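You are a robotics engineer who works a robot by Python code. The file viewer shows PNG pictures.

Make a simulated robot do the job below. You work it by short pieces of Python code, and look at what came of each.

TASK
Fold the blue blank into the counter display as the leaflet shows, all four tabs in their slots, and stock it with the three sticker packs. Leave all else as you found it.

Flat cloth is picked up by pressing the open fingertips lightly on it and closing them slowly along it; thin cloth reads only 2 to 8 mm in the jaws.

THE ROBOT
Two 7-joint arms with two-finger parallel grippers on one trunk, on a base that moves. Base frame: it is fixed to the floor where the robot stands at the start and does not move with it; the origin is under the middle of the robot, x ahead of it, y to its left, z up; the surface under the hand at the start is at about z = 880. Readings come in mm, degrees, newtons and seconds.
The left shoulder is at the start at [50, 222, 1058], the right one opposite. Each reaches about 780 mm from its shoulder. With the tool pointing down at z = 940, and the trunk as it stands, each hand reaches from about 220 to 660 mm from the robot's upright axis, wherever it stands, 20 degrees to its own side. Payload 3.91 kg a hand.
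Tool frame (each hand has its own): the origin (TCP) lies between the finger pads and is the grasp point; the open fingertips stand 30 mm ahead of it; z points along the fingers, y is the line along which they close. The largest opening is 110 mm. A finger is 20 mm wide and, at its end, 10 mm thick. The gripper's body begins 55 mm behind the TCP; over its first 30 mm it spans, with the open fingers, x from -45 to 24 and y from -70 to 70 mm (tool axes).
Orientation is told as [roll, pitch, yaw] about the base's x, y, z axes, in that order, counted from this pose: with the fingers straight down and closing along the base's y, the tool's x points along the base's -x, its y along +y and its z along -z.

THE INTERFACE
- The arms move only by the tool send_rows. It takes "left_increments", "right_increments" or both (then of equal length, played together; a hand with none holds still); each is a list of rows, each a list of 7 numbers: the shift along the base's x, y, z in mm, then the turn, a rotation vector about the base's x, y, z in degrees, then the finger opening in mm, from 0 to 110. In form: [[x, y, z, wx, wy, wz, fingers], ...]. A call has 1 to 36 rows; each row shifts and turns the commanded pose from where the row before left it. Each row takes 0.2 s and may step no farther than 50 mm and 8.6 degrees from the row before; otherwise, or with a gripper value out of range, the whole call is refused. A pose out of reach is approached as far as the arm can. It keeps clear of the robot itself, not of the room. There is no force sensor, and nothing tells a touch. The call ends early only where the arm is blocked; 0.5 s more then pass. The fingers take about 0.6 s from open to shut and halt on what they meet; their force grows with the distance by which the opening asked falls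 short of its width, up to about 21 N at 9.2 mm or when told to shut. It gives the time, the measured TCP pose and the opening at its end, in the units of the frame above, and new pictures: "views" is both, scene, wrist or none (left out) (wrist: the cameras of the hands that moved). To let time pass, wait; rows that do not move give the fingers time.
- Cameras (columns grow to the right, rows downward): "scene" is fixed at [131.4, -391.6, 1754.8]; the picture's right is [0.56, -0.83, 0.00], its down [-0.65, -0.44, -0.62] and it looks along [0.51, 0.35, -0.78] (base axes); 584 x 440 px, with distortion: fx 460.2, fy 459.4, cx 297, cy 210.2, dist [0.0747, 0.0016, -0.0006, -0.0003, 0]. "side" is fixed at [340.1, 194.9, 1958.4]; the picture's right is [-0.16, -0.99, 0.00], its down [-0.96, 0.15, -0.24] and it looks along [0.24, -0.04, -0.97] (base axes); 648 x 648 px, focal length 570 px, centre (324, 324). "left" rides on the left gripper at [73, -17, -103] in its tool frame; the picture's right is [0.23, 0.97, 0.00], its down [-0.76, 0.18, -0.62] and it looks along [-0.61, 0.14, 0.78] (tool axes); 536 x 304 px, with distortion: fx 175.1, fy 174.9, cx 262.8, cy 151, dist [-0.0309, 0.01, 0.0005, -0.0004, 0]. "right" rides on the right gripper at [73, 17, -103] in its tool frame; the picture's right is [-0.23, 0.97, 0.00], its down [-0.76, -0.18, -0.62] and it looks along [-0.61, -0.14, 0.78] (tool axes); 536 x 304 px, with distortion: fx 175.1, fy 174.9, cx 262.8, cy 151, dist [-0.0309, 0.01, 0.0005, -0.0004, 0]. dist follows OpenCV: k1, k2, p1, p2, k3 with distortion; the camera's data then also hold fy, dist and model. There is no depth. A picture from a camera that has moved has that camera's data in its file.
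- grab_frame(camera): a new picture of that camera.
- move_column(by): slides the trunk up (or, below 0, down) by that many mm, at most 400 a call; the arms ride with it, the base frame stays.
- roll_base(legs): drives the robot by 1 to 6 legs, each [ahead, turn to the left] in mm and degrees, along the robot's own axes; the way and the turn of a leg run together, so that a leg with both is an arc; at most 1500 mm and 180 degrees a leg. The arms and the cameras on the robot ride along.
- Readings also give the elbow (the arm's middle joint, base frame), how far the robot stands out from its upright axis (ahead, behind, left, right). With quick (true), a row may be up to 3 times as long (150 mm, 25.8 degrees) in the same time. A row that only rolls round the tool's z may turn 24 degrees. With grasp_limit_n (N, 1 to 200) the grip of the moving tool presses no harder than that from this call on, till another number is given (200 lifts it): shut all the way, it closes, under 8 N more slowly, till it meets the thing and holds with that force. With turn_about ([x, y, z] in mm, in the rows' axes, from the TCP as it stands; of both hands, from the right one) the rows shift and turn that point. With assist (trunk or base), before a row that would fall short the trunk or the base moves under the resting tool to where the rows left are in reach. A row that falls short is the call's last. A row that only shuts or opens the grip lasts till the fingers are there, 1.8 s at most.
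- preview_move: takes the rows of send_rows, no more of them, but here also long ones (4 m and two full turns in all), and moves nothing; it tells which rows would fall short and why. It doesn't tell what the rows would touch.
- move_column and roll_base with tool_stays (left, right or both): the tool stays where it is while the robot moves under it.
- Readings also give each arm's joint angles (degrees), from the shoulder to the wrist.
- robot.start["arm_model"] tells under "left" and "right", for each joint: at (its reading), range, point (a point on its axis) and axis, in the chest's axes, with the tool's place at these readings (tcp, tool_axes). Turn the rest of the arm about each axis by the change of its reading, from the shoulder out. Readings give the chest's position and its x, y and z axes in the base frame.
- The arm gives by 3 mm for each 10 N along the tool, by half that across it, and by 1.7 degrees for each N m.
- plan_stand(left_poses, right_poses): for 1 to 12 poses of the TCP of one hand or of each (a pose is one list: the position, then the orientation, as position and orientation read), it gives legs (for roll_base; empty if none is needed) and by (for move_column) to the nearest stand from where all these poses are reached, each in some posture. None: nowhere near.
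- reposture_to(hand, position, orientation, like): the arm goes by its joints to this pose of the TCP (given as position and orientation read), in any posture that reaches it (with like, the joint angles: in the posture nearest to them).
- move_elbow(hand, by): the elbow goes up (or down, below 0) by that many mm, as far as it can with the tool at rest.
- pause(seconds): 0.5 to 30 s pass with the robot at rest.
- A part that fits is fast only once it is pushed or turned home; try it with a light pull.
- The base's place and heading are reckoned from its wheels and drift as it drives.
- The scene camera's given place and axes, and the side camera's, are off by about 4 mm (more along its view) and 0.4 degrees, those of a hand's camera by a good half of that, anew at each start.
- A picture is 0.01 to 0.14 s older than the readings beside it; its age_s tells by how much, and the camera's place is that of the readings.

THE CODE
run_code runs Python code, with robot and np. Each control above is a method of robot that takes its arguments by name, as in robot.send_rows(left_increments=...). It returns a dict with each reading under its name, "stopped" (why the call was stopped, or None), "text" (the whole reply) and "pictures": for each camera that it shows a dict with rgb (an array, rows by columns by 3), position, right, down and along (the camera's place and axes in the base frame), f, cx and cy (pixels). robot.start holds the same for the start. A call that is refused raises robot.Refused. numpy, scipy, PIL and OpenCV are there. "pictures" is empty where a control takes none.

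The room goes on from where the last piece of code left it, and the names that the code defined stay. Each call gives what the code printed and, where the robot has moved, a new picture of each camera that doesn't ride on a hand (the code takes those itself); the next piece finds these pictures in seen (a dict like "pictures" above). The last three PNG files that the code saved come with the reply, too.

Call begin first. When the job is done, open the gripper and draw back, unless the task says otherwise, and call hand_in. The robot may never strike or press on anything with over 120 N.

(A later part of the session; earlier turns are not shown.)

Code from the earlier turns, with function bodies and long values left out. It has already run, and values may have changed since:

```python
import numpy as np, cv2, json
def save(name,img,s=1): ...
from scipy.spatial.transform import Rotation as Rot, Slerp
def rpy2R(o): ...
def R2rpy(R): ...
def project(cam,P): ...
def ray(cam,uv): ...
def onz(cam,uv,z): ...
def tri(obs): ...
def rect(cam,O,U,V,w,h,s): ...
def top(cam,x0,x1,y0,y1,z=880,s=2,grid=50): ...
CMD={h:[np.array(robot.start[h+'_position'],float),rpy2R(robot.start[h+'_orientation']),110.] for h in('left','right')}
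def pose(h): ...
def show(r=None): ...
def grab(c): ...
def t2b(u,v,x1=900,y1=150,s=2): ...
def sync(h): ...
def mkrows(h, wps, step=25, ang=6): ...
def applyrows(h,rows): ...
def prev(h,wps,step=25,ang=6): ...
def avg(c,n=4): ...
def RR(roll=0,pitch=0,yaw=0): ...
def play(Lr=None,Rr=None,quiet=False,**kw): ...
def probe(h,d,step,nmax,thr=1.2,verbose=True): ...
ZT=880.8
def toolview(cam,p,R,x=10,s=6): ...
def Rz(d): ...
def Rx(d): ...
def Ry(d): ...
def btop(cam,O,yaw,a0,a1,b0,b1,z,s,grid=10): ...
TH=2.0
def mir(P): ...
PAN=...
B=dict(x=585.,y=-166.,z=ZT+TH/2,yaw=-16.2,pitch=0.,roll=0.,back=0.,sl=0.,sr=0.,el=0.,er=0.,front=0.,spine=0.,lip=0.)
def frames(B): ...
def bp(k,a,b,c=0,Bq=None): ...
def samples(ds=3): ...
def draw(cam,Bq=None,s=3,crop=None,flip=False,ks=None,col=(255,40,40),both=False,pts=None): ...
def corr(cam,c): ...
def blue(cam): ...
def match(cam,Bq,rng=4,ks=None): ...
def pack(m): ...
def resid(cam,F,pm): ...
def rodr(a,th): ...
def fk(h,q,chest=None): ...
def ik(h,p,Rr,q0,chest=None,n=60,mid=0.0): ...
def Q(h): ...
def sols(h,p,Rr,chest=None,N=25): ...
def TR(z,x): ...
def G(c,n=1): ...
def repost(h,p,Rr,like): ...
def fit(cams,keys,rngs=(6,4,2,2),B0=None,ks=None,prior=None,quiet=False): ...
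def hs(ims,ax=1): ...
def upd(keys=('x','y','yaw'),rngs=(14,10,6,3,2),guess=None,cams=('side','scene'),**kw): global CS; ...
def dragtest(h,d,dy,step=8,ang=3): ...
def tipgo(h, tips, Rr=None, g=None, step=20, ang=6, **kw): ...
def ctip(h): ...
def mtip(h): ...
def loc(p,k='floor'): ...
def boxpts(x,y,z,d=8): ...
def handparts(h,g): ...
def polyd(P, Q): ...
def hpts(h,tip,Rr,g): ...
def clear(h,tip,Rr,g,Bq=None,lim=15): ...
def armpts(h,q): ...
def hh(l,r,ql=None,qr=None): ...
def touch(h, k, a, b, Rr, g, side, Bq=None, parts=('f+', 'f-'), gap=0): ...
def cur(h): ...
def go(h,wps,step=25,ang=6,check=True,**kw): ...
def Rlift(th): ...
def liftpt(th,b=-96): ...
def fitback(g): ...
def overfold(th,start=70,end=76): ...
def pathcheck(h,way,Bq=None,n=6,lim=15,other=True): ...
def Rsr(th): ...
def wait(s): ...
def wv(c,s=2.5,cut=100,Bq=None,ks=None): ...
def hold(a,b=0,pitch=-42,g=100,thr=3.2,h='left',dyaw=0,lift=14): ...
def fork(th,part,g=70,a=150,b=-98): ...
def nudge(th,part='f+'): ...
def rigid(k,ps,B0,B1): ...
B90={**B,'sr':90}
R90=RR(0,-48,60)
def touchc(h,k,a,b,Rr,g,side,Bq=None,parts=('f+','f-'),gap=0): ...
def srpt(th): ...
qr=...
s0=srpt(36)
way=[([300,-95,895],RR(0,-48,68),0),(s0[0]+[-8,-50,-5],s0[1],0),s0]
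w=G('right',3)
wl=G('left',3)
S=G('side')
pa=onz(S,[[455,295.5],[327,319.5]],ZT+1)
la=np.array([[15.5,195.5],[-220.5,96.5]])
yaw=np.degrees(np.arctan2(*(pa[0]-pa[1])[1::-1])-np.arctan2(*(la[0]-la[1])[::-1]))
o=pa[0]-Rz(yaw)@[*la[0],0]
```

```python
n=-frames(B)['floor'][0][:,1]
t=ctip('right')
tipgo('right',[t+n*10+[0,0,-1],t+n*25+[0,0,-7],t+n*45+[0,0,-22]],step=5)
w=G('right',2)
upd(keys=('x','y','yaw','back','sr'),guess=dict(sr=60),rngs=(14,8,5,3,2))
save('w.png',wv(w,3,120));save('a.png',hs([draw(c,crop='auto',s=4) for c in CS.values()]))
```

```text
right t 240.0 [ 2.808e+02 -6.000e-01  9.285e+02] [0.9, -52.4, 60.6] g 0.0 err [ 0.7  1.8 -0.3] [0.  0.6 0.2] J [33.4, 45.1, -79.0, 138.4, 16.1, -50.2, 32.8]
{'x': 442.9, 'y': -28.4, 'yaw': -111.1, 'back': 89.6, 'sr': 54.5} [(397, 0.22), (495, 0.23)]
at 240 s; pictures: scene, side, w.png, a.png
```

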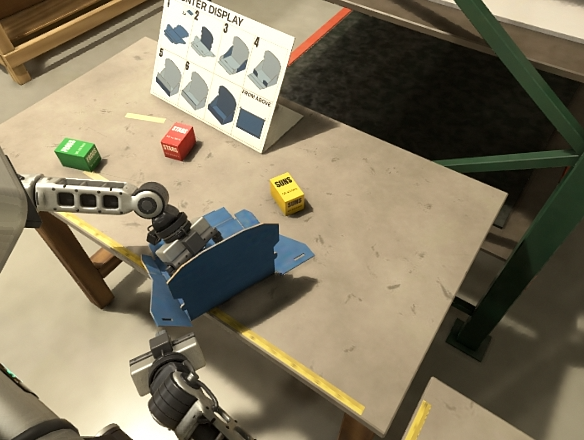

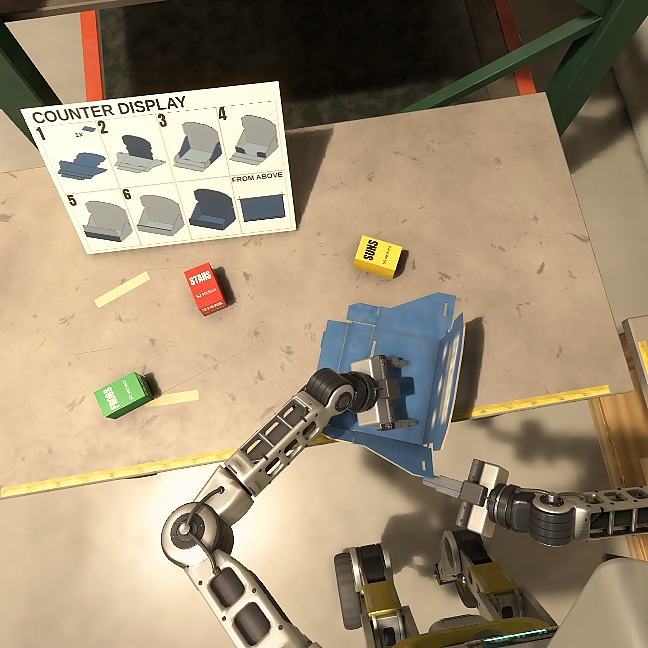

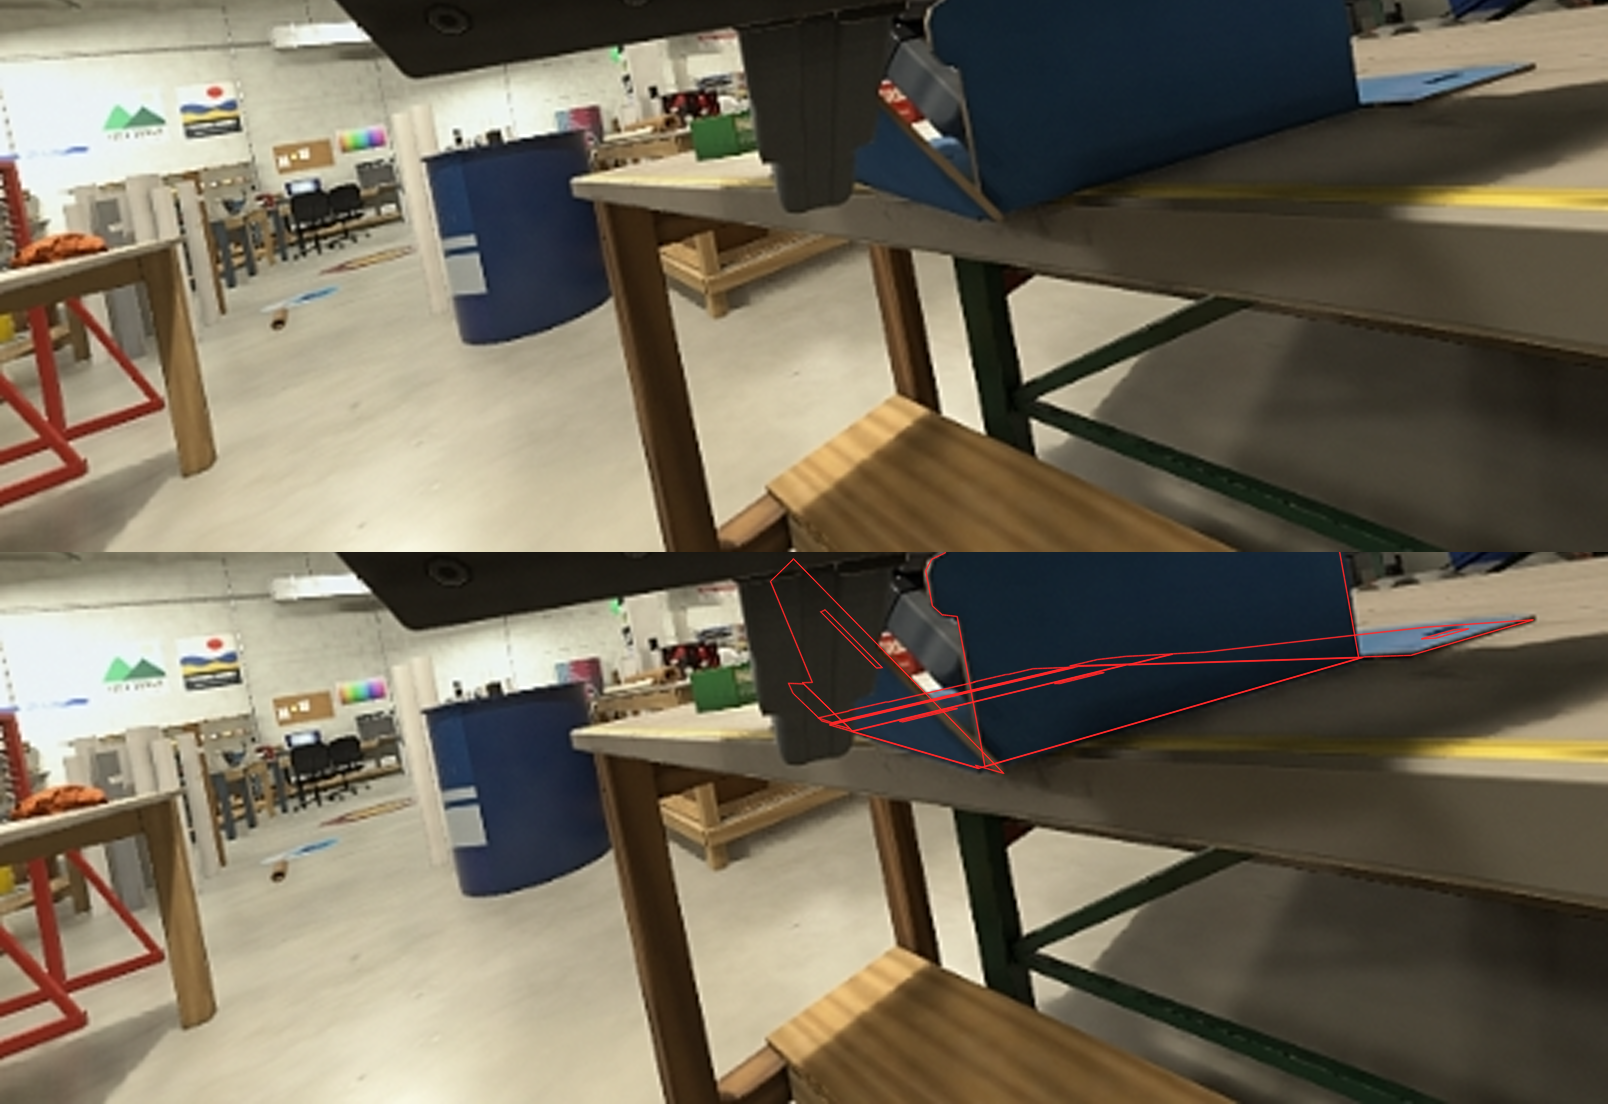

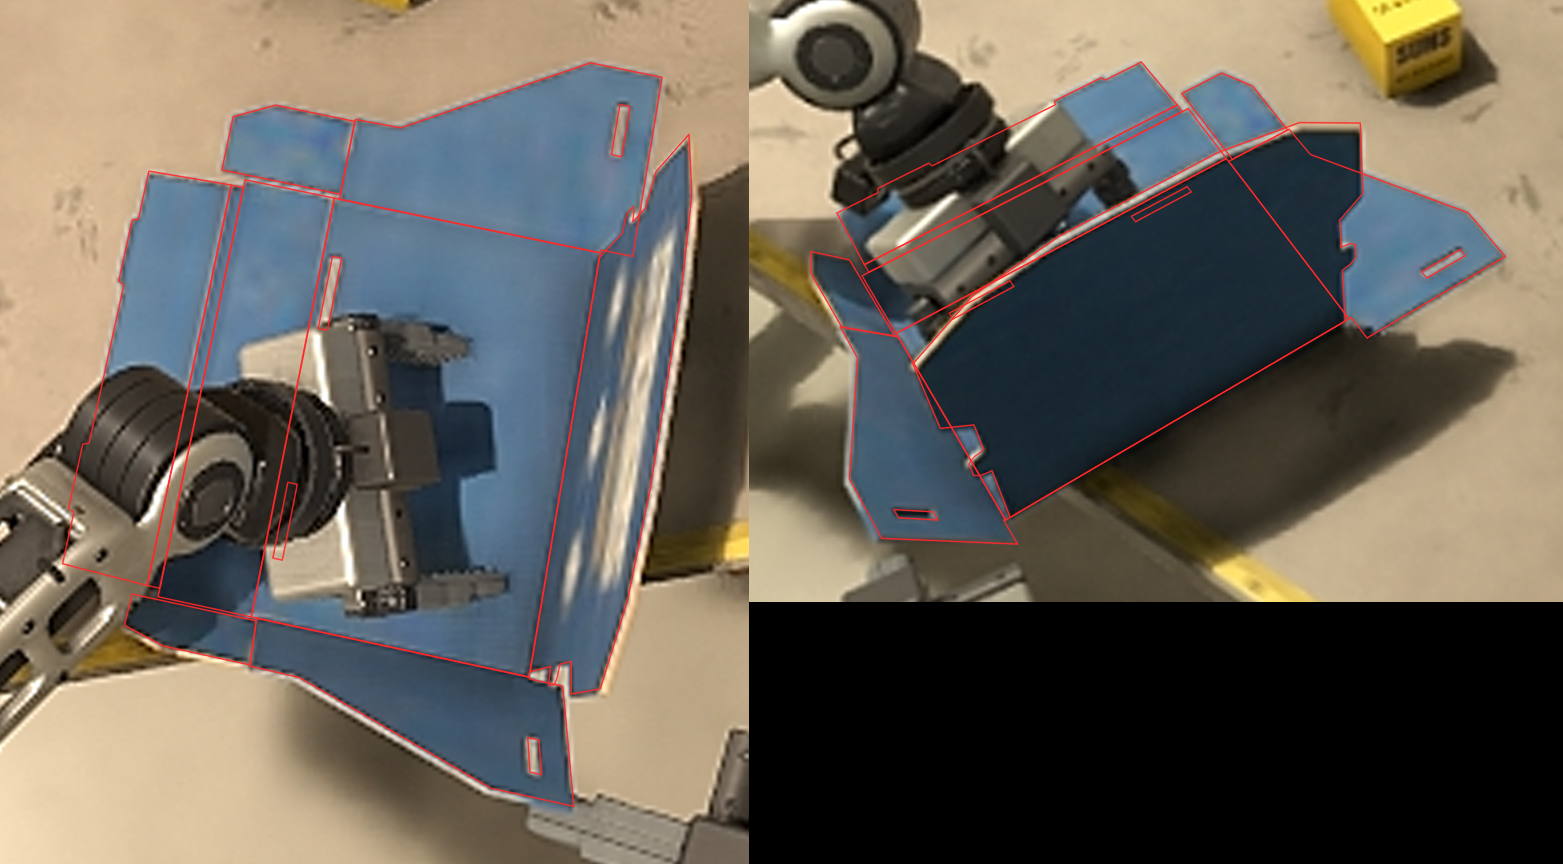

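```python
def check(h,way,Bq=None,lim=12,other=True,verbose=True,ds=12):
    a=cur(h);q=Q(h);o='left' if h=='right' else 'right';res=[]
    for i,b in enumerate(way):
        sl=Slerp([0,1],Rot.from_matrix([a[1],b[1]]));worst={};mm=99;ee=0;hm=999
        n=int(max(2,np.linalg.norm(np.array(b[0])-a[0])/ds,np.degrees(Rot.from_matrix(b[1]@a[1].T).magnitude())/6,abs(b[2]-a[2])/25))
        for s in np.linspace(0,1,n+1)[1:]:
            Rr=sl(s).as_matrix();pa=np.array(a[0])-a[1][:,2]*30;pb=np.array(b[0])-b[1][:,2]*30;t=pa+(pb-pa)*s+Rr[:,2]*30;g=a[2]+(b[2]-a[2])*s
            for k,v in clear(h,t,Rr,g,Bq,lim).items():worst[k]=min(v,worst.get(k,99))
            for nme,(c,r_) in OBST.items():
                P=np.vstack(list(hpts(h,t,Rr,g).values()));d=np.hypot(np.maximum(np.linalg.norm(P[:,:2]-c[:2],axis=1)-r_,0),np.maximum(P[:,2]-c[2],0)).min()
                if d<lim:worst['any:'+nme]=min(round(float(d),1),worst.get('any:'+nme,99))
            q,e,m=ik(h,t-Rr[:,2]*30,Rr,q,mid=.1,n=24);mm=min(mm,m);ee=max(ee,e)
            if other:hm=min(hm,hh((t,Rr,g),cur(o),q,Q(o)) if h=='left' else hh(cur(o),(t,Rr,g),Q(o),q))
        if verbose:print(' ',h,i,np.round(b[0]),worst,'ik',round(ee,1),'mg',round(mm),'hh',hm,np.round(q).astype(int).tolist())
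        res.append((worst,hm));a=b
    return res
OBST={'yellow':(np.array([722,28,945.]),50),'red':(np.array([705,372,945.]),50),'green':(np.array([525,535,945.]),50)}
def safe(h,way,allow=(),mind=4,Bq=None,step=20,ang=6,run=True,hmin=15,verbose=True,**kw):
    way=[(np.array(w[0],float),w[1],w[2]) for w in way]
    for worst,hm in check(h,way,Bq,verbose=verbose):
        bad={k:v for k,v in worst.items() if v<mind and not any(a in k for a in allow)}
        if bad or hm<hmin: raise RuntimeError(f'unsafe {bad} hh {hm}')
    if run: return tipgo(h,way,step=step,ang=ang,**kw)
t=ctip('left');Rl=CMD['left'][1]
safe('left',[(t+[0,0,12],Rl,100)],allow=('f+:','f-:'))
safe('left',[(t+[0,40,70],Rl,100),([430,230,1020],RR(0,-30,-60),0)])
B['back']=89.2
gt=bp('back',160,0);Rg=RR(0,0,B['yaw']+90)
t=ctip('right')
way=[(t+[-4,-40,-3],CMD['right'][1],0),([340,-130,930],RR(0,-30,55),0),([430,-170,1040],RR(0,-10,20),50),([450,-120,1115],RR(0,0,-10),50),(gt+[0,0,72],Rg,50)]
safe('right',way)
```

```text
left 0 [449.  18. 897.] {'f+:floor': 1.5, 'f+:table': 3.2, 'f-:floor': 1.5, 'f-:table': 3.2} ik 0.0 mg 52 hh 83 [62, 37, -79, 92, 99, -54, -51]
left t 240.6 [449.2  38.4 917.3] [0.0, -42.0, -92.5] g 100.0 err [-0.3  0.4 -1.7] [ 0.  -0.   0.2] J [64.8, 37.6, -82.8, 92.3, 101.3, -51.4, -50.8]
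  left 0 [449.  58. 955.] {} ik 0.0 mg 46 hh 85 [66, 44, -74, 98, 104, -61, -50]
  left 1 [ 430.  230. 1020.] {} ik 0.0 mg 27 hh 108 [69, 73, -65, 117, 96, -68, -19]
left t 243.8 [ 421.3  242.9 1044.5] [0.3, -30.3, -60.0] g 0.0 err [-1.2 -0.1 -1.5] [-0.1 -0.4  0.2] J [77.1, 74.7, -76.5, 117.1, 97.3, -63.7, -20.2]
  right 0 [288. -22. 908.] {} ik 0.0 mg 3 hh 268 [30, 56, -78, 141, 16, -42, 31]
  right 1 [ 340. -130.  930.] {} ik 0.0 mg 2 hh 297 [51, 65, -71, 138, 58, -61, 18]
  right 2 [ 430. -170. 1040.] {} ik 0.0 mg 6 hh 288 [91, 49, -83, 115, 87, -90, 45]
  right 3 [ 450. -120. 1115.] {} ik 0.0 mg 22 hh 268 [113, 32, -98, 93, 110, -93, 71]
  right 4 [ 442.  -30. 1113.] {} ik 0.0 mg 23 hh 191 [114, 17, -99, 87, 113, -90, 89]
right t 250.0 [ 442.9  -29.5 1141.6] [-0.1, 0.3, -21.6] g 49.5 err [ 0.9  1.  -1.9] [ 0.   0.3 -0.5] J [101.7, 16.9, -83.0, 86.3, 101.0, -101.0, 92.8]
at 250 s; pictures: scene, side
```

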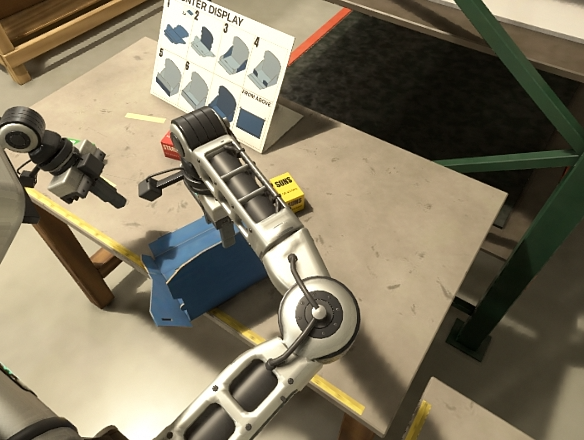

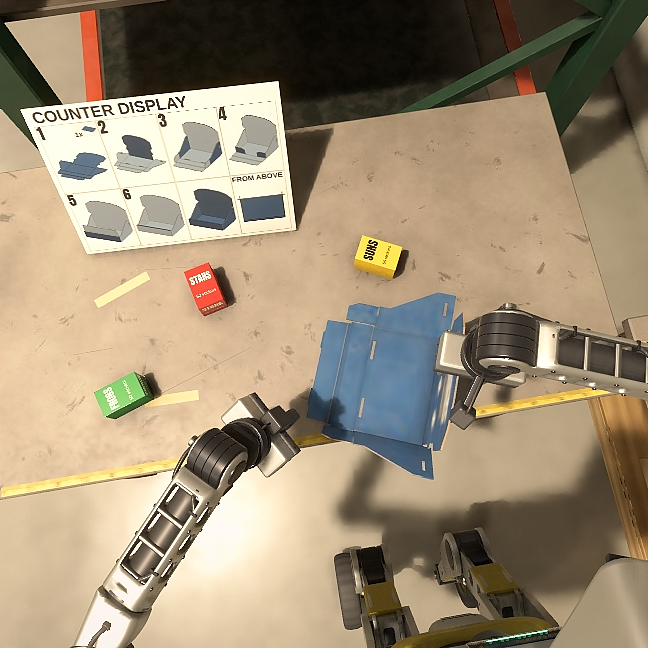

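```python
upd(keys=('x','y','yaw','sr'),rngs=(3,2),ks=['sl','el','sr','er','lip','front','floor'])
B['back']=89.2
gt=bp('back',165,0);Rg=RR(0,0,B['yaw']+90)
safe('right',[(gt+[0,0,50],Rg,50),(gt,Rg,50)],step=12)
w0=G('right')
tipgo('right',[(gt,Rg,12)]);tipgo('right',[(gt,Rg,0)]);play(None,[[0]*7]*2)
upd(keys=('x','y','yaw','sr'),rngs=(3,2),ks=['sl','el','sr','er','lip','front','floor'])
tipgo('right',[gt+[0,0,15]],step=5)
upd(keys=('x','y','z','pitch','yaw','sr'),guess=dict(z=B['z']+15,pitch=-3),rngs=(6,4,3,2),ks=['sl','el','sr','er','lip','front','floor'],cams=('side','scene','left'))
save('w.png',hs([draw(w0,s=2,flip=True),draw(CS['left'],s=2,flip=True)],0));save('a.png',hs([draw(CS[c],crop='auto',s=3) for c in('side','scene')]))
```

```text
{'x': 442.6, 'y': -27.9, 'yaw': -111.2, 'sr': 54.2} [(334, 0.14), (252, 0.22)]
  right 0 [ 442.  -30. 1096.] {} ik 0.0 mg 19 hh 184 [107, 18, -93, 88, 106, -93, 92]
  right 1 [ 442.  -30. 1046.] {} ik 0.0 mg 25 hh 163 [105, 18, -99, 91, 104, -86, 92]
right t 252.0 [ 441.2  -28.8 1073.7] [0.0, 0.3, -21.6] g 49.5 err [-0.6  1.3 -2.8] [ 0.1  0.3 -0.4] J [94.8, 18.3, -86.4, 90.5, 94.9, -95.0, 94.1]
right t 252.6 [ 441.3  -28.9 1073.7] [0.0, 0.3, -21.6] g 11.4 err [-0.5  1.2 -2.8] [ 0.1  0.3 -0.4] J [94.8, 18.3, -86.4, 90.5, 94.9, -95.0, 94.1]
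right t 253.8 [ 441.2  -30.  1074.6] [0.1, 0.3, -21.6] g 2.3 err [-0.6  0.1 -1.9] [ 0.2  0.2 -0.4] J [94.7, 18.5, -86.4, 90.8, 94.9, -95.0, 94.3]
right t 254.3 [ 441.2  -30.  1074.6] [0.0, 0.3, -21.6] g 2.3 err [-0.6  0.1 -1.9] [ 0.1  0.3 -0.4] J [94.7, 18.5, -86.4, 90.8, 94.9, -95.0, 94.2]
{'x': 441.0, 'y': -30.1, 'yaw': -111.4, 'sr': 54.2} [(307, 0.14), (245, 0.2)]
right t 255.3 [ 441.3  -28.5 1090. ] [0.0, 0.3, -21.6] g 2.3 err [-0.5  1.6 -1.5] [ 0.1  0.3 -0.4] J [96.1, 18.0, -85.3, 90.0, 96.1, -96.6, 94.1]
{'x': 440.9, 'y': -29.3, 'z': 897.1, 'pitch': -4.1, 'yaw': -111.5, 'sr': 55.3} [(309, 0.17), (237, 0.33), (269, 1.01)]
at 255 s; pictures: scene, side, w.png, a.png
```

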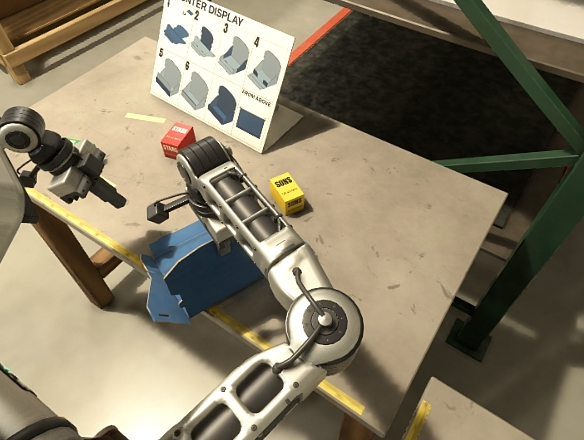

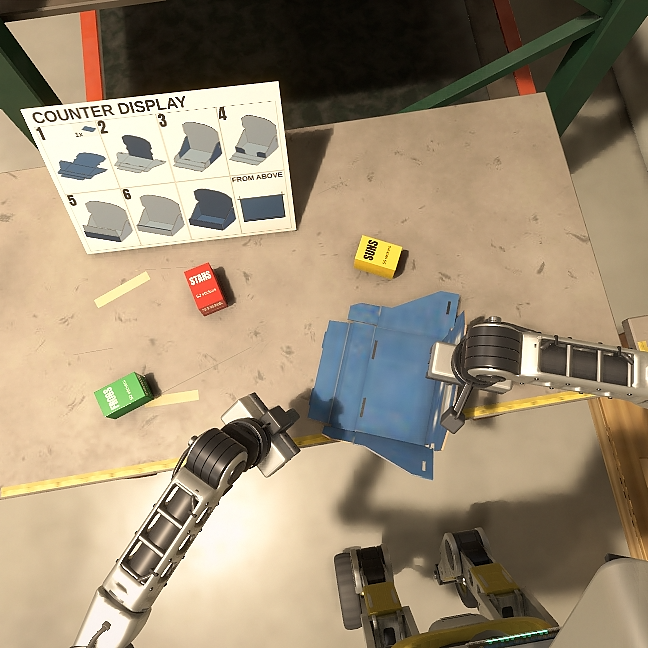

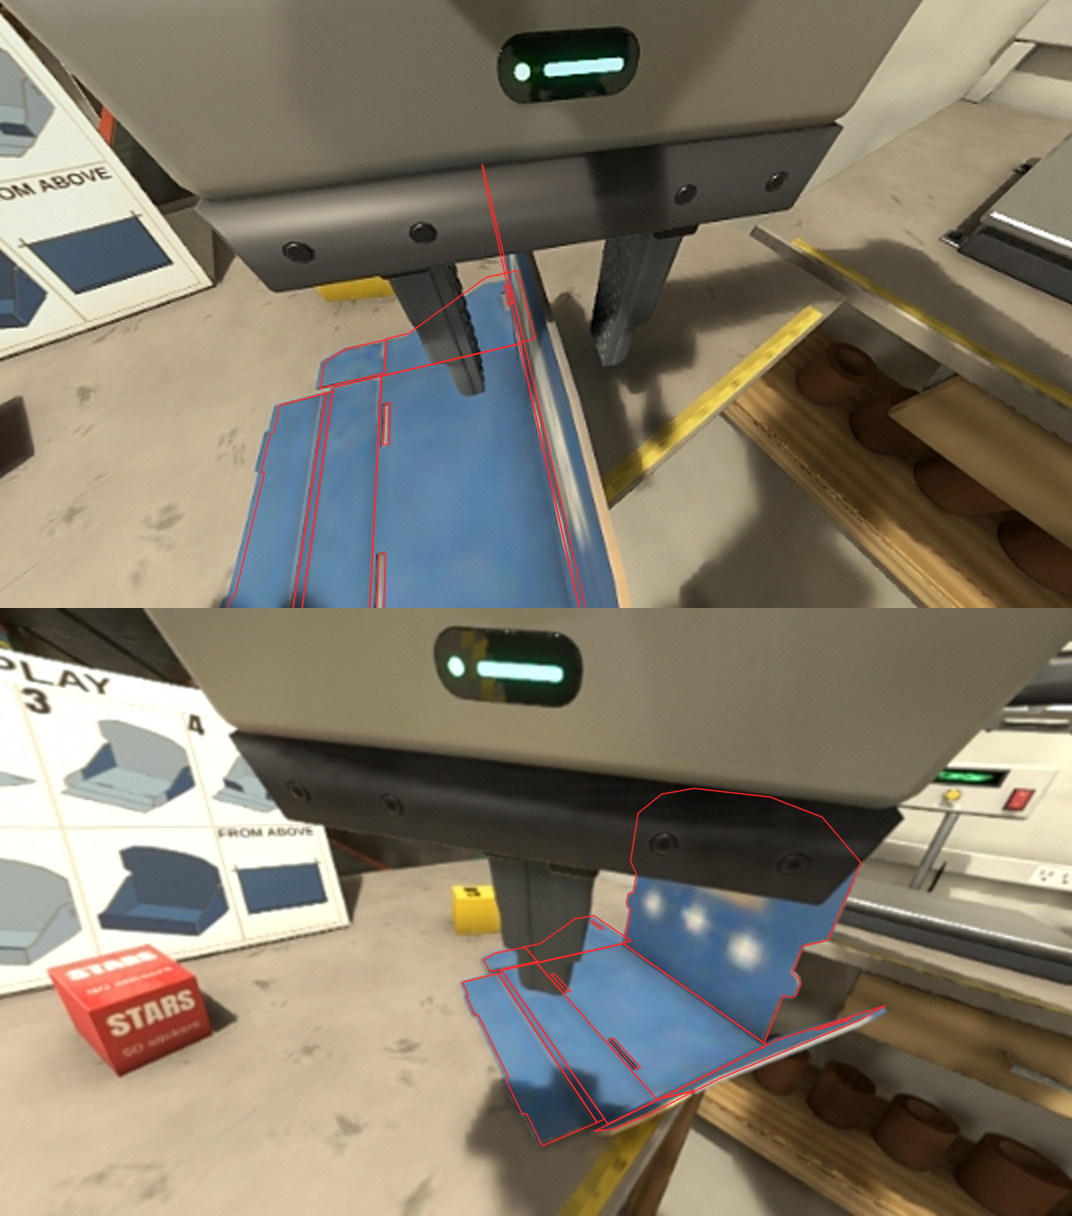

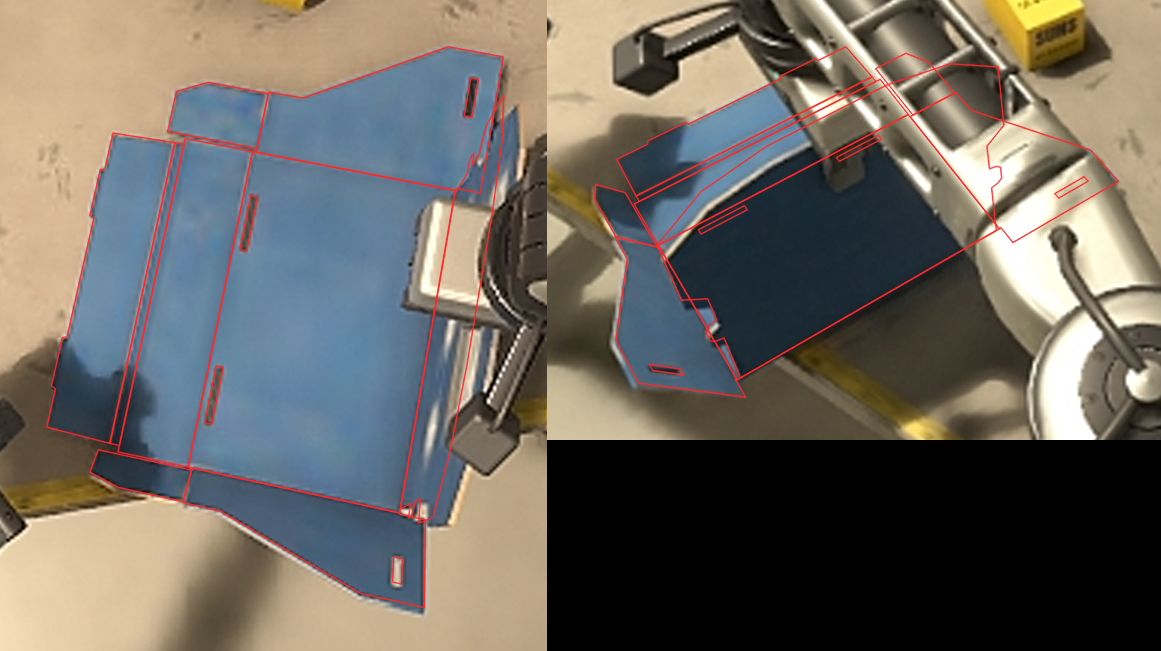

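```python
TH=2.3
ZB=ZT+TH/2-.4
KS=['sl','el','sr','er','lip','front','floor']
for dz in(30,45):
    tipgo('right',[gt+[0,0,dz]],step=5)
    upd(keys=('x','y','z','pitch','yaw','sr'),guess=dict(z=ZB+dz,pitch=B['pitch']-1.5),rngs=(6,4,3,2),ks=KS,cams=('side','scene','left'))
    print(np.round(bp('lip',-220,0)))
save('w.png',draw(CS['left'],s=2,flip=True))
```

```text
right t 256.3 [ 440.7  -30.1 1104.8] [-0.1, 0.3, -21.6] g 2.3 err [-1.1 -0.  -1.7] [ 0.   0.3 -0.4] J [98.2, 17.9, -85.3, 89.3, 98.1, -97.4, 93.8]
{'x': 440.8, 'y': -30.3, 'z': 911.8, 'pitch': -7.9, 'yaw': -111.4, 'sr': 55.2} [(291, 0.15), (230, 0.34), (259, 1.04)]
[520. 173. 882.]
right t 257.3 [ 440.9  -30.5 1119.5] [-0.1, 0.3, -21.6] g 2.3 err [-0.9 -0.4 -2. ] [ 0.   0.3 -0.4] J [99.6, 17.5, -84.2, 88.2, 99.3, -99.0, 93.4]
{'x': 441.5, 'y': -30.4, 'z': 927.0, 'pitch': -10.4, 'yaw': -111.4, 'sr': 55.4} [(290, 0.14), (243, 0.39), (263, 1.23)]
[521. 171. 887.]
at 257 s; pictures: scene, side, w.png
```

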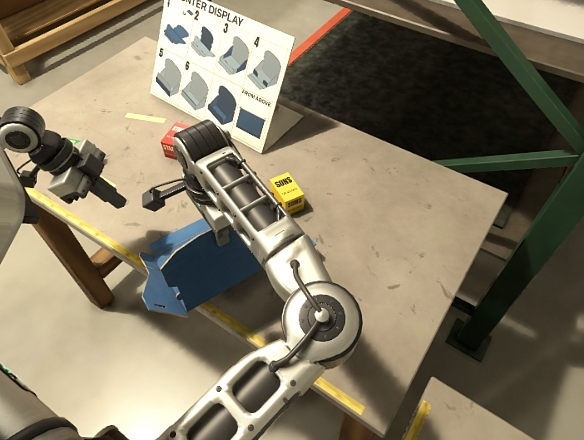

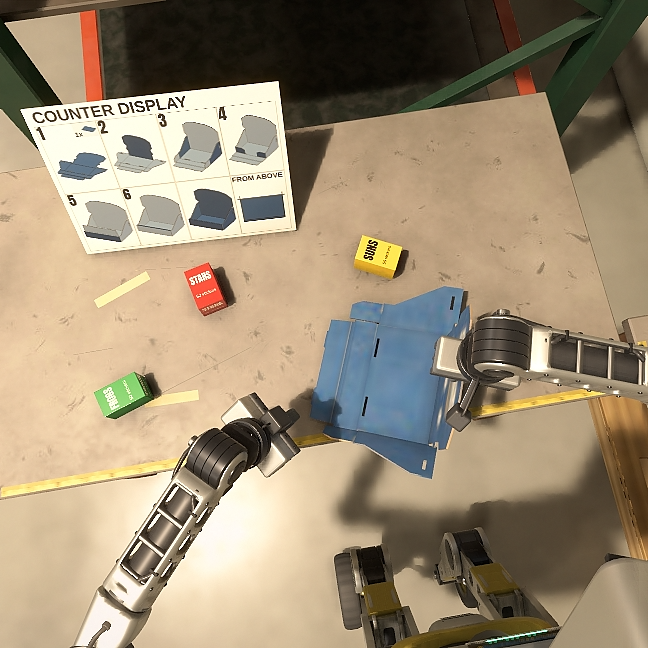

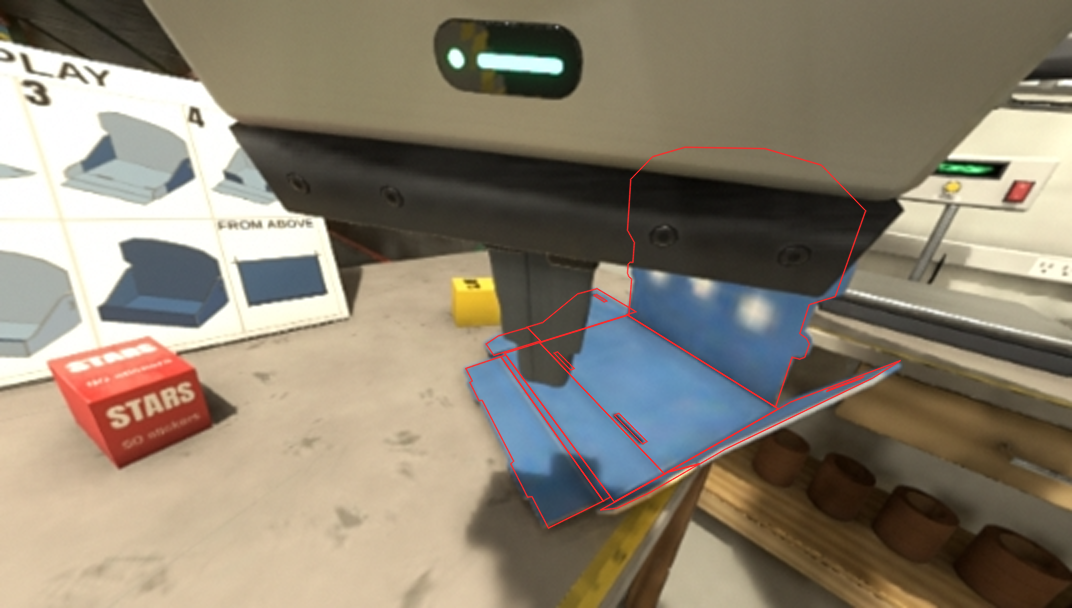

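```python
def grip_rel(h):
    p,R_=pose(h);t=p+R_[:,2]*30;return t,R_
zc=gt[2]+60
y0=R2rpy(CMD['right'][1])[2]
way=[([gt[0],gt[1],zc],RR(0,0,y0),0),([gt[0],gt[1],zc],RR(0,0,45),0),([485,-5,zc],RR(0,0,100),0),([480,10,zc],RR(0,0,160),0)]
check('right',way,Bq={**B,'z':0})
tipgo('right',way,step=10,ang=4)
upd(keys=('x','y','z','pitch','yaw','sr'),guess=dict(x=480,y=10,yaw=70,z=ZB+60,pitch=-10.5),rngs=(8,6,4,3,2),ks=KS,cams=('side','scene','left'))
save('a.png',hs([draw(CS[c],crop='auto',s=3) for c in('side','scene')]))
```

```text
right 0 [ 442.  -30. 1106.] {} ik 0.0 mg 19 hh 185 [108, 18, -92, 87, 107, -94, 91]
  right 1 [ 442.  -30. 1106.] {} ik 0.0 mg 22 hh 174 [112, 17, -97, 87, 111, -90, 24]
  right 2 [ 485.   -5. 1106.] {} ik 0.0 mg 23 hh 172 [110, 9, -98, 71, 110, -92, -39]
  right 3 [ 480.   10. 1106.] {} ik 0.0 mg 23 hh 159 [109, 7, -97, 70, 110, -92, -97]
right t 267.8 [ 479.9   10.4 1134.6] [0.0, 0.3, 159.7] g 2.3 err [-0.1  0.4 -1.9] [-0.1 -0.3 -0.3] J [96.9, 6.3, -78.7, 70.9, 92.3, -103.5, -94.2]
{'x': 475.5, 'y': 12.8, 'z': 940.7, 'pitch': -10.7, 'yaw': 69.9, 'sr': 53.3} [(255, 0.22), (172, 0.14), (203, 0.51)]
at 268 s; pictures: scene, side, a.png
```

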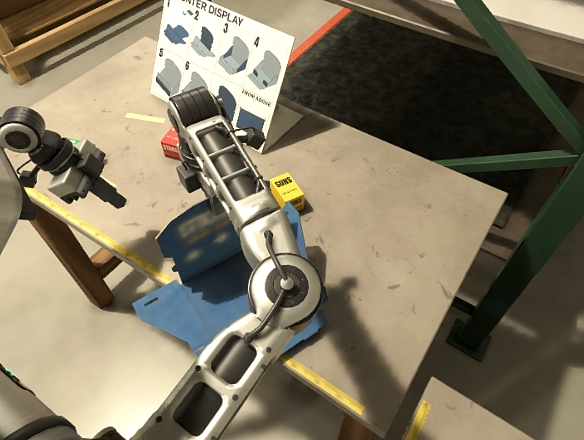

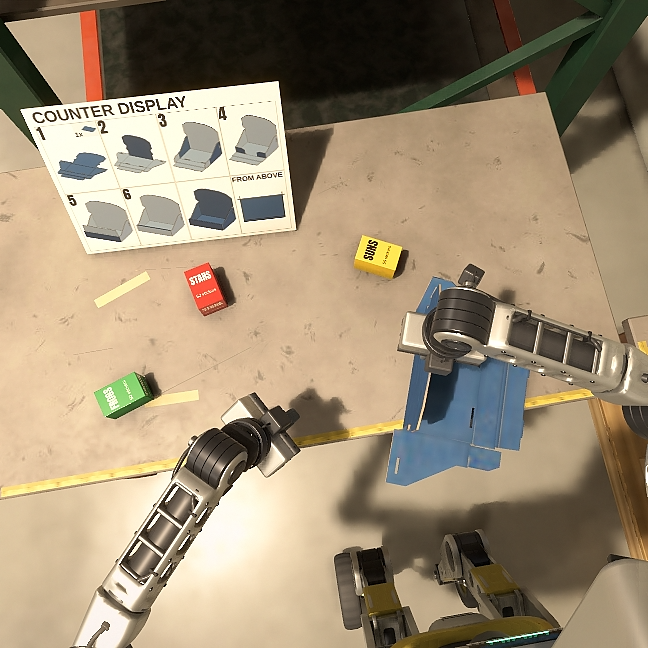

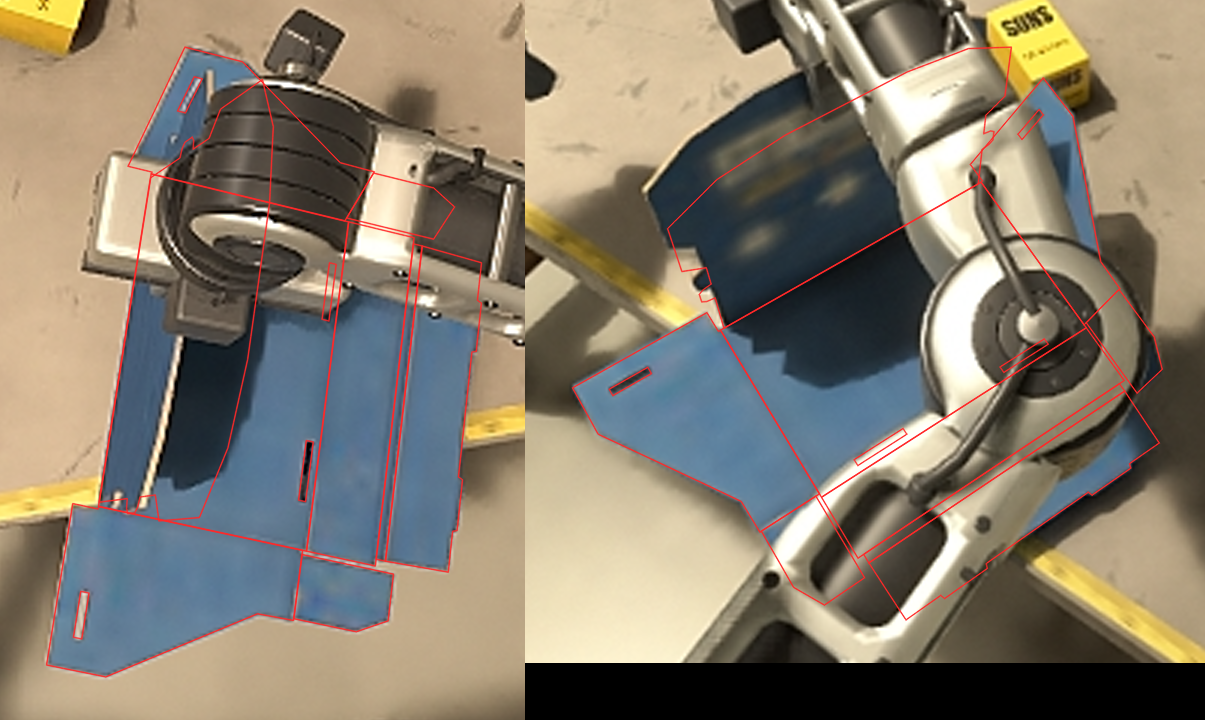

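```python
tipgo('right',[[480,10,gt[2]+8]],step=8)
probe('right',[0,0,-1],1.5,9,thr=1.5)
B.update(z=ZB,pitch=0,back=90)
upd(keys=('x','y','yaw','sr','back'),rngs=(4,3,2),cams=('side','scene','left'))
for c in CS.values(): fit([c],['back'],rngs=(3,2),ks=['back'])
save('a.png',hs([draw(CS[c],crop='auto',s=3) for c in('side','scene')]));save('w.png',draw(CS['left'],s=2,flip=True))
def contact(h,k,ps,side,Bq,parts=('f+','f-')):
    Rk,tk=frames(Bq)[k];P=np.vstack([v for n,v in hpts(h,*ps).items() if n in parts]);Lc=(P-tk)@Rk
    m=polyd(PAN[k][0],Lc[:,:2])<.5;c=side*Lc[m,2];return P[m][c<c.min()+.3].mean(0),c.min()-TH/2
def noslip(h,k,ps0,ths,Rfun,side=-1,Bq=None,parts=('f+','f-'),jk=None,verbose=True):
    Bq=Bq or B;jk=jk or k;out=[];ps=ps0;t0=ths[0]
    for th in ths:
        Ba,Bb={**Bq,jk:t0},{**Bq,jk:th}
        c,_=contact(h,k,ps,side,Ba,parts);Ra,ta=frames(Ba)[k];Rb,tb=frames(Bb)[k];lc=Ra.T@(c-ta);c2=tb+Rb@lc
        Rn=Rfun(th);tip=c2+Rn@ps[1].T@(ps[0]-c);ps=(tip,Rn,ps[2])
        _,gap=contact(h,k,ps,side,Bb,parts);ps=(tip-Rb[:,2]*side*gap,Rn,ps[2]);out.append(ps);t0=th
        if verbose:print(round(th),np.round(ps[0]),'on panel',np.round(lc[:2]),clear(h,*ps,Bb,lim=12))
    return out
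def Rsl(th): return RR(0,np.interp(th,[0,45,90],[-55,-52,-45]),B['yaw']+np.interp(th,[0,45,90],[-160,-148,-135]))
R0_=Rsl(0);p0=(touch('left','sl',-22,166,R0_,0,-1),R0_,0)
ths=list(range(0,81,5))+[83,86,88,90,92]
SL=noslip('left','sl',p0,ths,Rsl)
```

```text
right t 269.6 [ 480.7   10.7 1084.2] [0.0, 0.3, 159.6] g 2.3 err [ 0.7  0.7 -0.3] [-0.1 -0.3 -0.4] J [91.6, 7.5, -81.0, 73.8, 88.6, -99.3, -93.2]
[ 480.   10. 1083.] [ 480.4   12.5 1082.9] -0.2 [-0.2, -0.3, 1216.4] [0.0, 0.3, 159.6]
[ 480.    10.  1081.5] [ 481.6   11.7 1080.5] 0.7 [-0.2, -0.3, 1216.4] [0.0, 0.3, 159.6]
[ 480.   10. 1080.] [ 480.    12.8 1079.6] 0.1 [-0.2, -0.3, 1216.4] [0.0, 0.3, 159.6]
[ 480.    10.  1078.5] [ 480.5   11.8 1078. ] 0.2 [-0.2, -0.3, 1216.4] [0.0, 0.3, 159.6]
[ 480.   10. 1077.] [ 481.1   10.5 1076.6] 0.1 [-0.1, -0.3, 1216.4] [0.0, 0.3, 159.6]
[ 480.    10.  1075.5] [ 481.8   11.3 1074.4] 0.8 [-0.2, -0.3, 1216.4] [0.0, 0.3, 159.6]
[ 480.   10. 1074.] [ 481.7   11.3 1074.4] -0.7 [0.1, 1.3, 1214.7] [0.0, 0.3, 159.6]
[ 480.    10.  1072.5] [ 481.7   11.3 1074.4] -2.2 [0.0, 1.2, 1214.8] [0.0, 0.3, 159.6]
{'x': 477.0, 'y': 12.5, 'yaw': 69.7, 'sr': 54.3, 'back': 89.7} [(383, 0.2), (232, 0.41), (317, 0.67)]
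{'back': 89.6} [(107, 0.13)]
{'back': 91.1} [(85, 0.18)]
{'back': 90.6} [(112, 0.8)]
0 [314.  50. 838.] on panel [ 15. 192.] {'f+:sl': 2.6, 'f-:sl': 0.1, 'body:table': -6.2}
5 [315.  50. 845.] on panel [ 15. 192.] {'f+:sl': 1.7, 'f-:sl': 0.2, 'body:table': -5.4}
10 [317.  50. 853.] on panel [ 15. 190.] {'f+:sl': 0.9, 'f-:sl': 0.2, 'body:table': 2.0}
15 [319.  50. 860.] on panel [ 15. 190.] {'f+:sl': 0.5, 'f-:sl': 0.1, 'body:table': 9.7}
20 [322.  50. 866.] on panel [ 15. 190.] {'f+:sl': 0.2, 'f-:sl': 0.8}
25 [325.  49. 872.] on panel [ 15. 173.] {'f+:sl': 0.2, 'f-:sl': 0.8}
30 [328.  49. 876.] on panel [ 14. 167.] {'f+:sl': 0.2, 'f-:sl': 2.1}
35 [331.  48. 880.] on panel [ 13. 161.] {'f+:sl': 0.2, 'f-:sl': 3.7}
40 [334.  47. 884.] on panel [ 13. 161.] {'f+:sl': 0.1, 'f-:sl': 4.9}
45 [338.  46. 888.] on panel [ 13. 161.] {'f+:sl': 0.2, 'f-:sl': 6.4}
50 [342.  44. 891.] on panel [ 13. 161.] {'f+:sl': 0.2, 'f-:sl': 8.0}
55 [347.  43. 894.] on panel [ 13. 161.] {'f+:sl': 0.1, 'f-:sl': 9.5}
60 [350.  42. 896.] on panel [  9. 156.] {'f+:sl': 0.1, 'f-:sl': 7.9}
65 [353.  42. 897.] on panel [  7. 153.] {'f+:sl': 0.2, 'f-:sl': 7.3}
70 [355.  41. 899.] on panel [-15. 128.] {'f+:sl': 0.1, 'f-:sl': 7.4}
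75 [357.  40. 899.] on panel [-15. 128.] {'f+:sl': 0.2, 'f-:sl': 7.5}
80 [359.  39. 900.] on panel [-15. 128.] {'f+:sl': 0.2, 'f-:sl': 7.5}
83 [360.  38. 900.] on panel [-15. 128.] {'f+:sl': 0.1, 'f-:sl': 7.4}
86 [361.  38. 901.] on panel [-15. 128.] {'f+:sl': 0.2, 'f-:sl': 7.3}
88 [362.  37. 901.] on panel [-15. 128.] {'f+:sl': 0.1, 'f-:sl': 7.3}
90 [363.  37. 901.] on panel [-15. 128.] {'f+:back': 11.8, 'f+:sl': 0.1, 'f-:sl': 7.2}
92 [364.  36. 901.] on panel [-15. 128.] {'f+:back': 11.1, 'f+:sl': 0.1, 'f-:sl': 7.2}
at 273 s; pictures: scene, side, a.png, w.png
```

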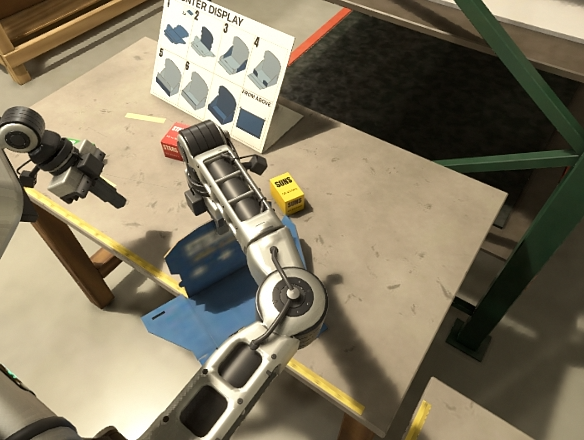

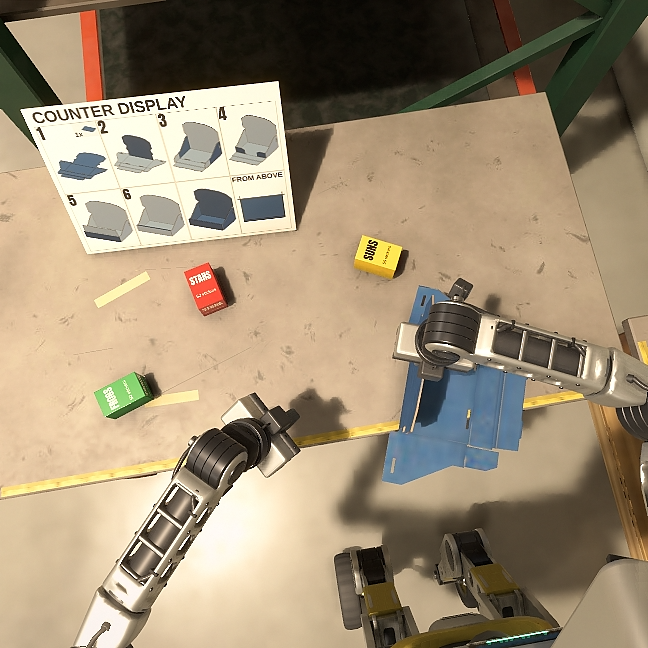

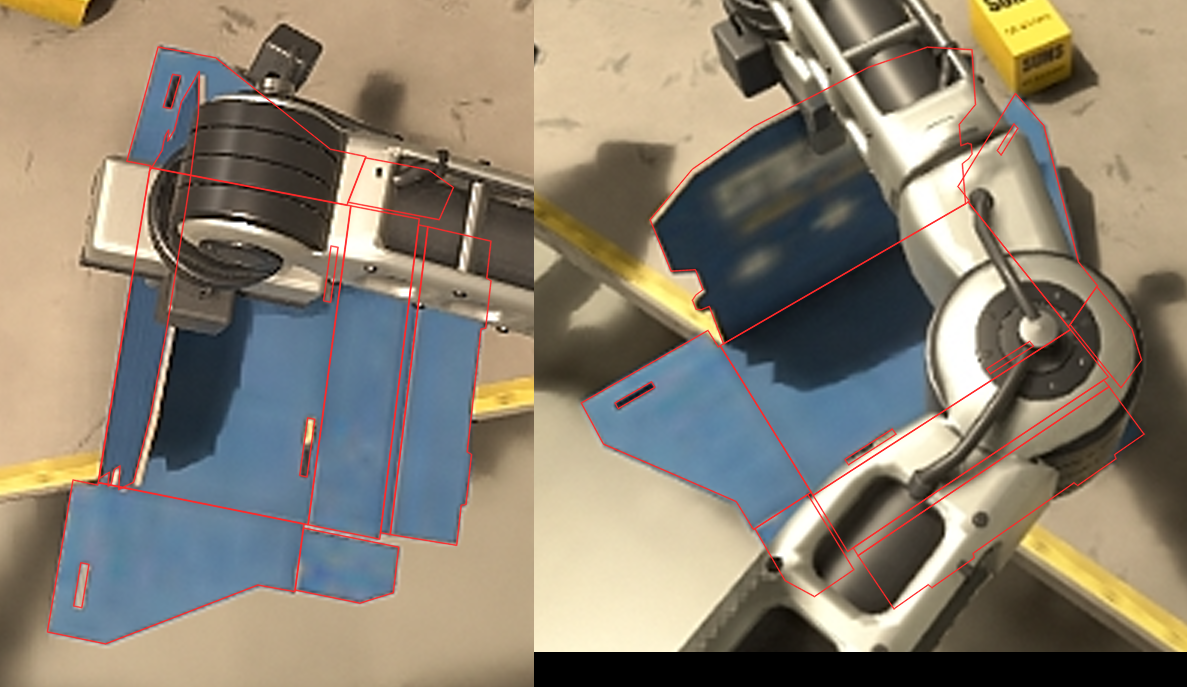

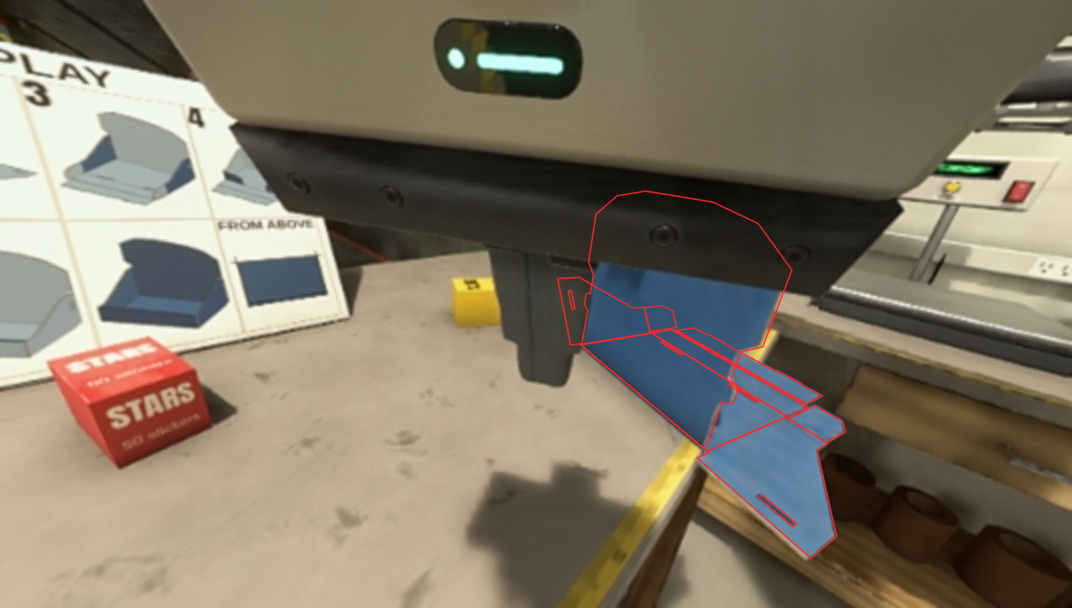

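```python
B['back']=90.3
def Rsl(th): return RR(0,np.interp(th,[0,45,90],[-55,-55,-50]),B['yaw']+np.interp(th,[0,45,90],[-150,-145,-135]))
R0_=Rsl(0);p0=(touch('left','sl',-4,174,R0_,0,-1),R0_,0)
ths=list(range(0,76,5))
SL=noslip('left','sl',p0,ths,Rsl)
z0=R0_[:,2]
way=[([340,170,960],RR(0,-35,-75),0),(p0[0]-z0*55+[-8,0,0],R0_,0),(p0[0]-z0*25+[0,0,-8],R0_,0),(p0[0]+[0,0,-5],R0_,0)]
safe('left',way,run=False,allow=('f+:sl','f-:sl'))
```

```text
0 [312.  69. 850.] on panel [ 15. 193.] {'f+:sl': 2.6, 'f-:sl': 0.1, 'body:table': 10.6}
5 [313.  69. 858.] on panel [ 15. 193.] {'f+:sl': 1.7, 'f-:sl': 0.2}
10 [314.  69. 866.] on panel [ 14. 195.] {'f+:sl': 0.8, 'f-:sl': 0.2}
15 [316.  69. 874.] on panel [ 14. 195.] {'f+:sl': 0.2, 'f-:sl': 0.2}
20 [318.  68. 881.] on panel [ 15. 188.] {'f+:sl': 0.3, 'f-:sl': 0.3}
25 [321.  67. 887.] on panel [ 16. 181.] {'f+:sl': 0.1, 'f-:sl': 0.4}
30 [323.  66. 893.] on panel [ 15. 179.] {'f+:sl': 0.1, 'f-:sl': 1.5}
35 [326.  65. 898.] on panel [ 14. 171.] {'f+:sl': 0.1, 'f-:sl': 2.8}
40 [330.  64. 903.] on panel [ 14. 171.] {'f+:sl': 0.1, 'f-:sl': 4.0}
45 [334.  62. 907.] on panel [ 14. 171.] {'f+:sl': 0.1, 'f-:sl': 5.2}
50 [338.  61. 911.] on panel [ 13. 170.] {'f+:sl': 0.2, 'f-:sl': 6.3}
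55 [341.  60. 914.] on panel [  7. 163.] {'f+:sl': 0.1, 'f-:sl': 6.7}
60 [345.  58. 917.] on panel [ -1. 154.] {'f+:sl': 0.2, 'f-:sl': 6.9}
65 [348.  57. 919.] on panel [ -2. 153.] {'f+:sl': 0.1, 'f-:sl': 7.1}
70 [352.  55. 921.] on panel [ -2. 153.] {'f+:sl': 0.1, 'f-:sl': 7.3}
75 [356.  54. 922.] on panel [ -2. 153.] {'f+:back': 11.7, 'f+:sl': 0.2, 'f-:sl': 7.4}
  left 0 [340. 170. 960.] {} ik 0.0 mg 12 hh 141 [63, 78, -78, 132, 92, -51, -28]
  left 1 [297. 114. 882.] {} ik 0.0 mg 12 hh 147 [37, 73, -79, 125, 107, -23, -65]
  left 2 [309.  89. 856.] {'f+:sl': 5.5, 'f-:sl': 3.9} ik 0.0 mg 21 hh 188 [35, 66, -79, 120, 99, -22, -59]
  left 3 [312.  69. 845.] {'f+:sl': 5.9, 'f-:sl': 3.2, 'body:table': 9.8} ik 0.0 mg 25 hh 181 [35, 61, -79, 118, 91, -22, -53]
at 273 s; pictures: none, as the robot has not moved
```

```python
safe('left',way,allow=('f+:sl','f-:sl'),verbose=False,step=15)
tipgo('left',SL[:8],step=6)
upd(keys=('x','y','yaw','sl','back'),guess=dict(sl=35),rngs=(5,3,2))
tipgo('left',SL[8:15],step=6)
upd(keys=('x','y','yaw','sl','back'),guess=dict(sl=70),rngs=(5,3,2));show()
save('a.png',hs([draw(CS[c],crop='auto',s=3) for c in('side','scene')]));save('w.png',wv(G('left',2),3,120))
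```

```text
left t 278.8 [307.2  94.  862.4] [0.1, -54.8, -80.3] g 0.0 err [-1.1  0.6  0. ] [ 0.2 -0.   0.1] J [48.9, 61.6, -96.3, 118.0, 96.2, -14.9, -53.4]
left t 281.9 [320.2  90.7 914.5] [0.0, -55.1, -76.5] g 0.0 err [-0.4  1.8 -0.8] [-0.1 -0.  -0.1] J [56.2, 64.8, -96.4, 125.8, 79.8, -16.6, -28.7]
{'x': 476.9, 'y': 11.7, 'yaw': 70.1, 'sl': 31.2, 'back': 89.5} [(382, 0.22), (231, 0.28)]
left t 283.8 [342.7  78.5 939. ] [-0.1, -52.2, -69.7] g 0.0 err [-1.2  1.1 -0.1] [-0.   0.1  0. ] J [53.9, 62.1, -87.0, 129.0, 58.5, -26.3, -0.2]
{'x': 477.4, 'y': 11.2, 'yaw': 70.2, 'sl': 63.5, 'back': 89.5} [(388, 0.23), (229, 0.24)]
t 283.8 stopped None
  left [342.7, 78.5, 939.0] [-0.1, -52.2, -69.7] 0.0 J [53.9, 62.1, -87.0, 129.0, 58.5, -26.3, -0.2] elb [176.0, 475.7, 1122.8]
  right [482.0, 10.9, 1074.4] [0.1, 0.3, 159.7] 2.3 J [91.9, 7.6, -82.8, 73.8, 89.4, -97.7, -93.5] elb [349.3, -243.2, 1226.0]
at 284 s; pictures: scene, side, a.png, w.png
```

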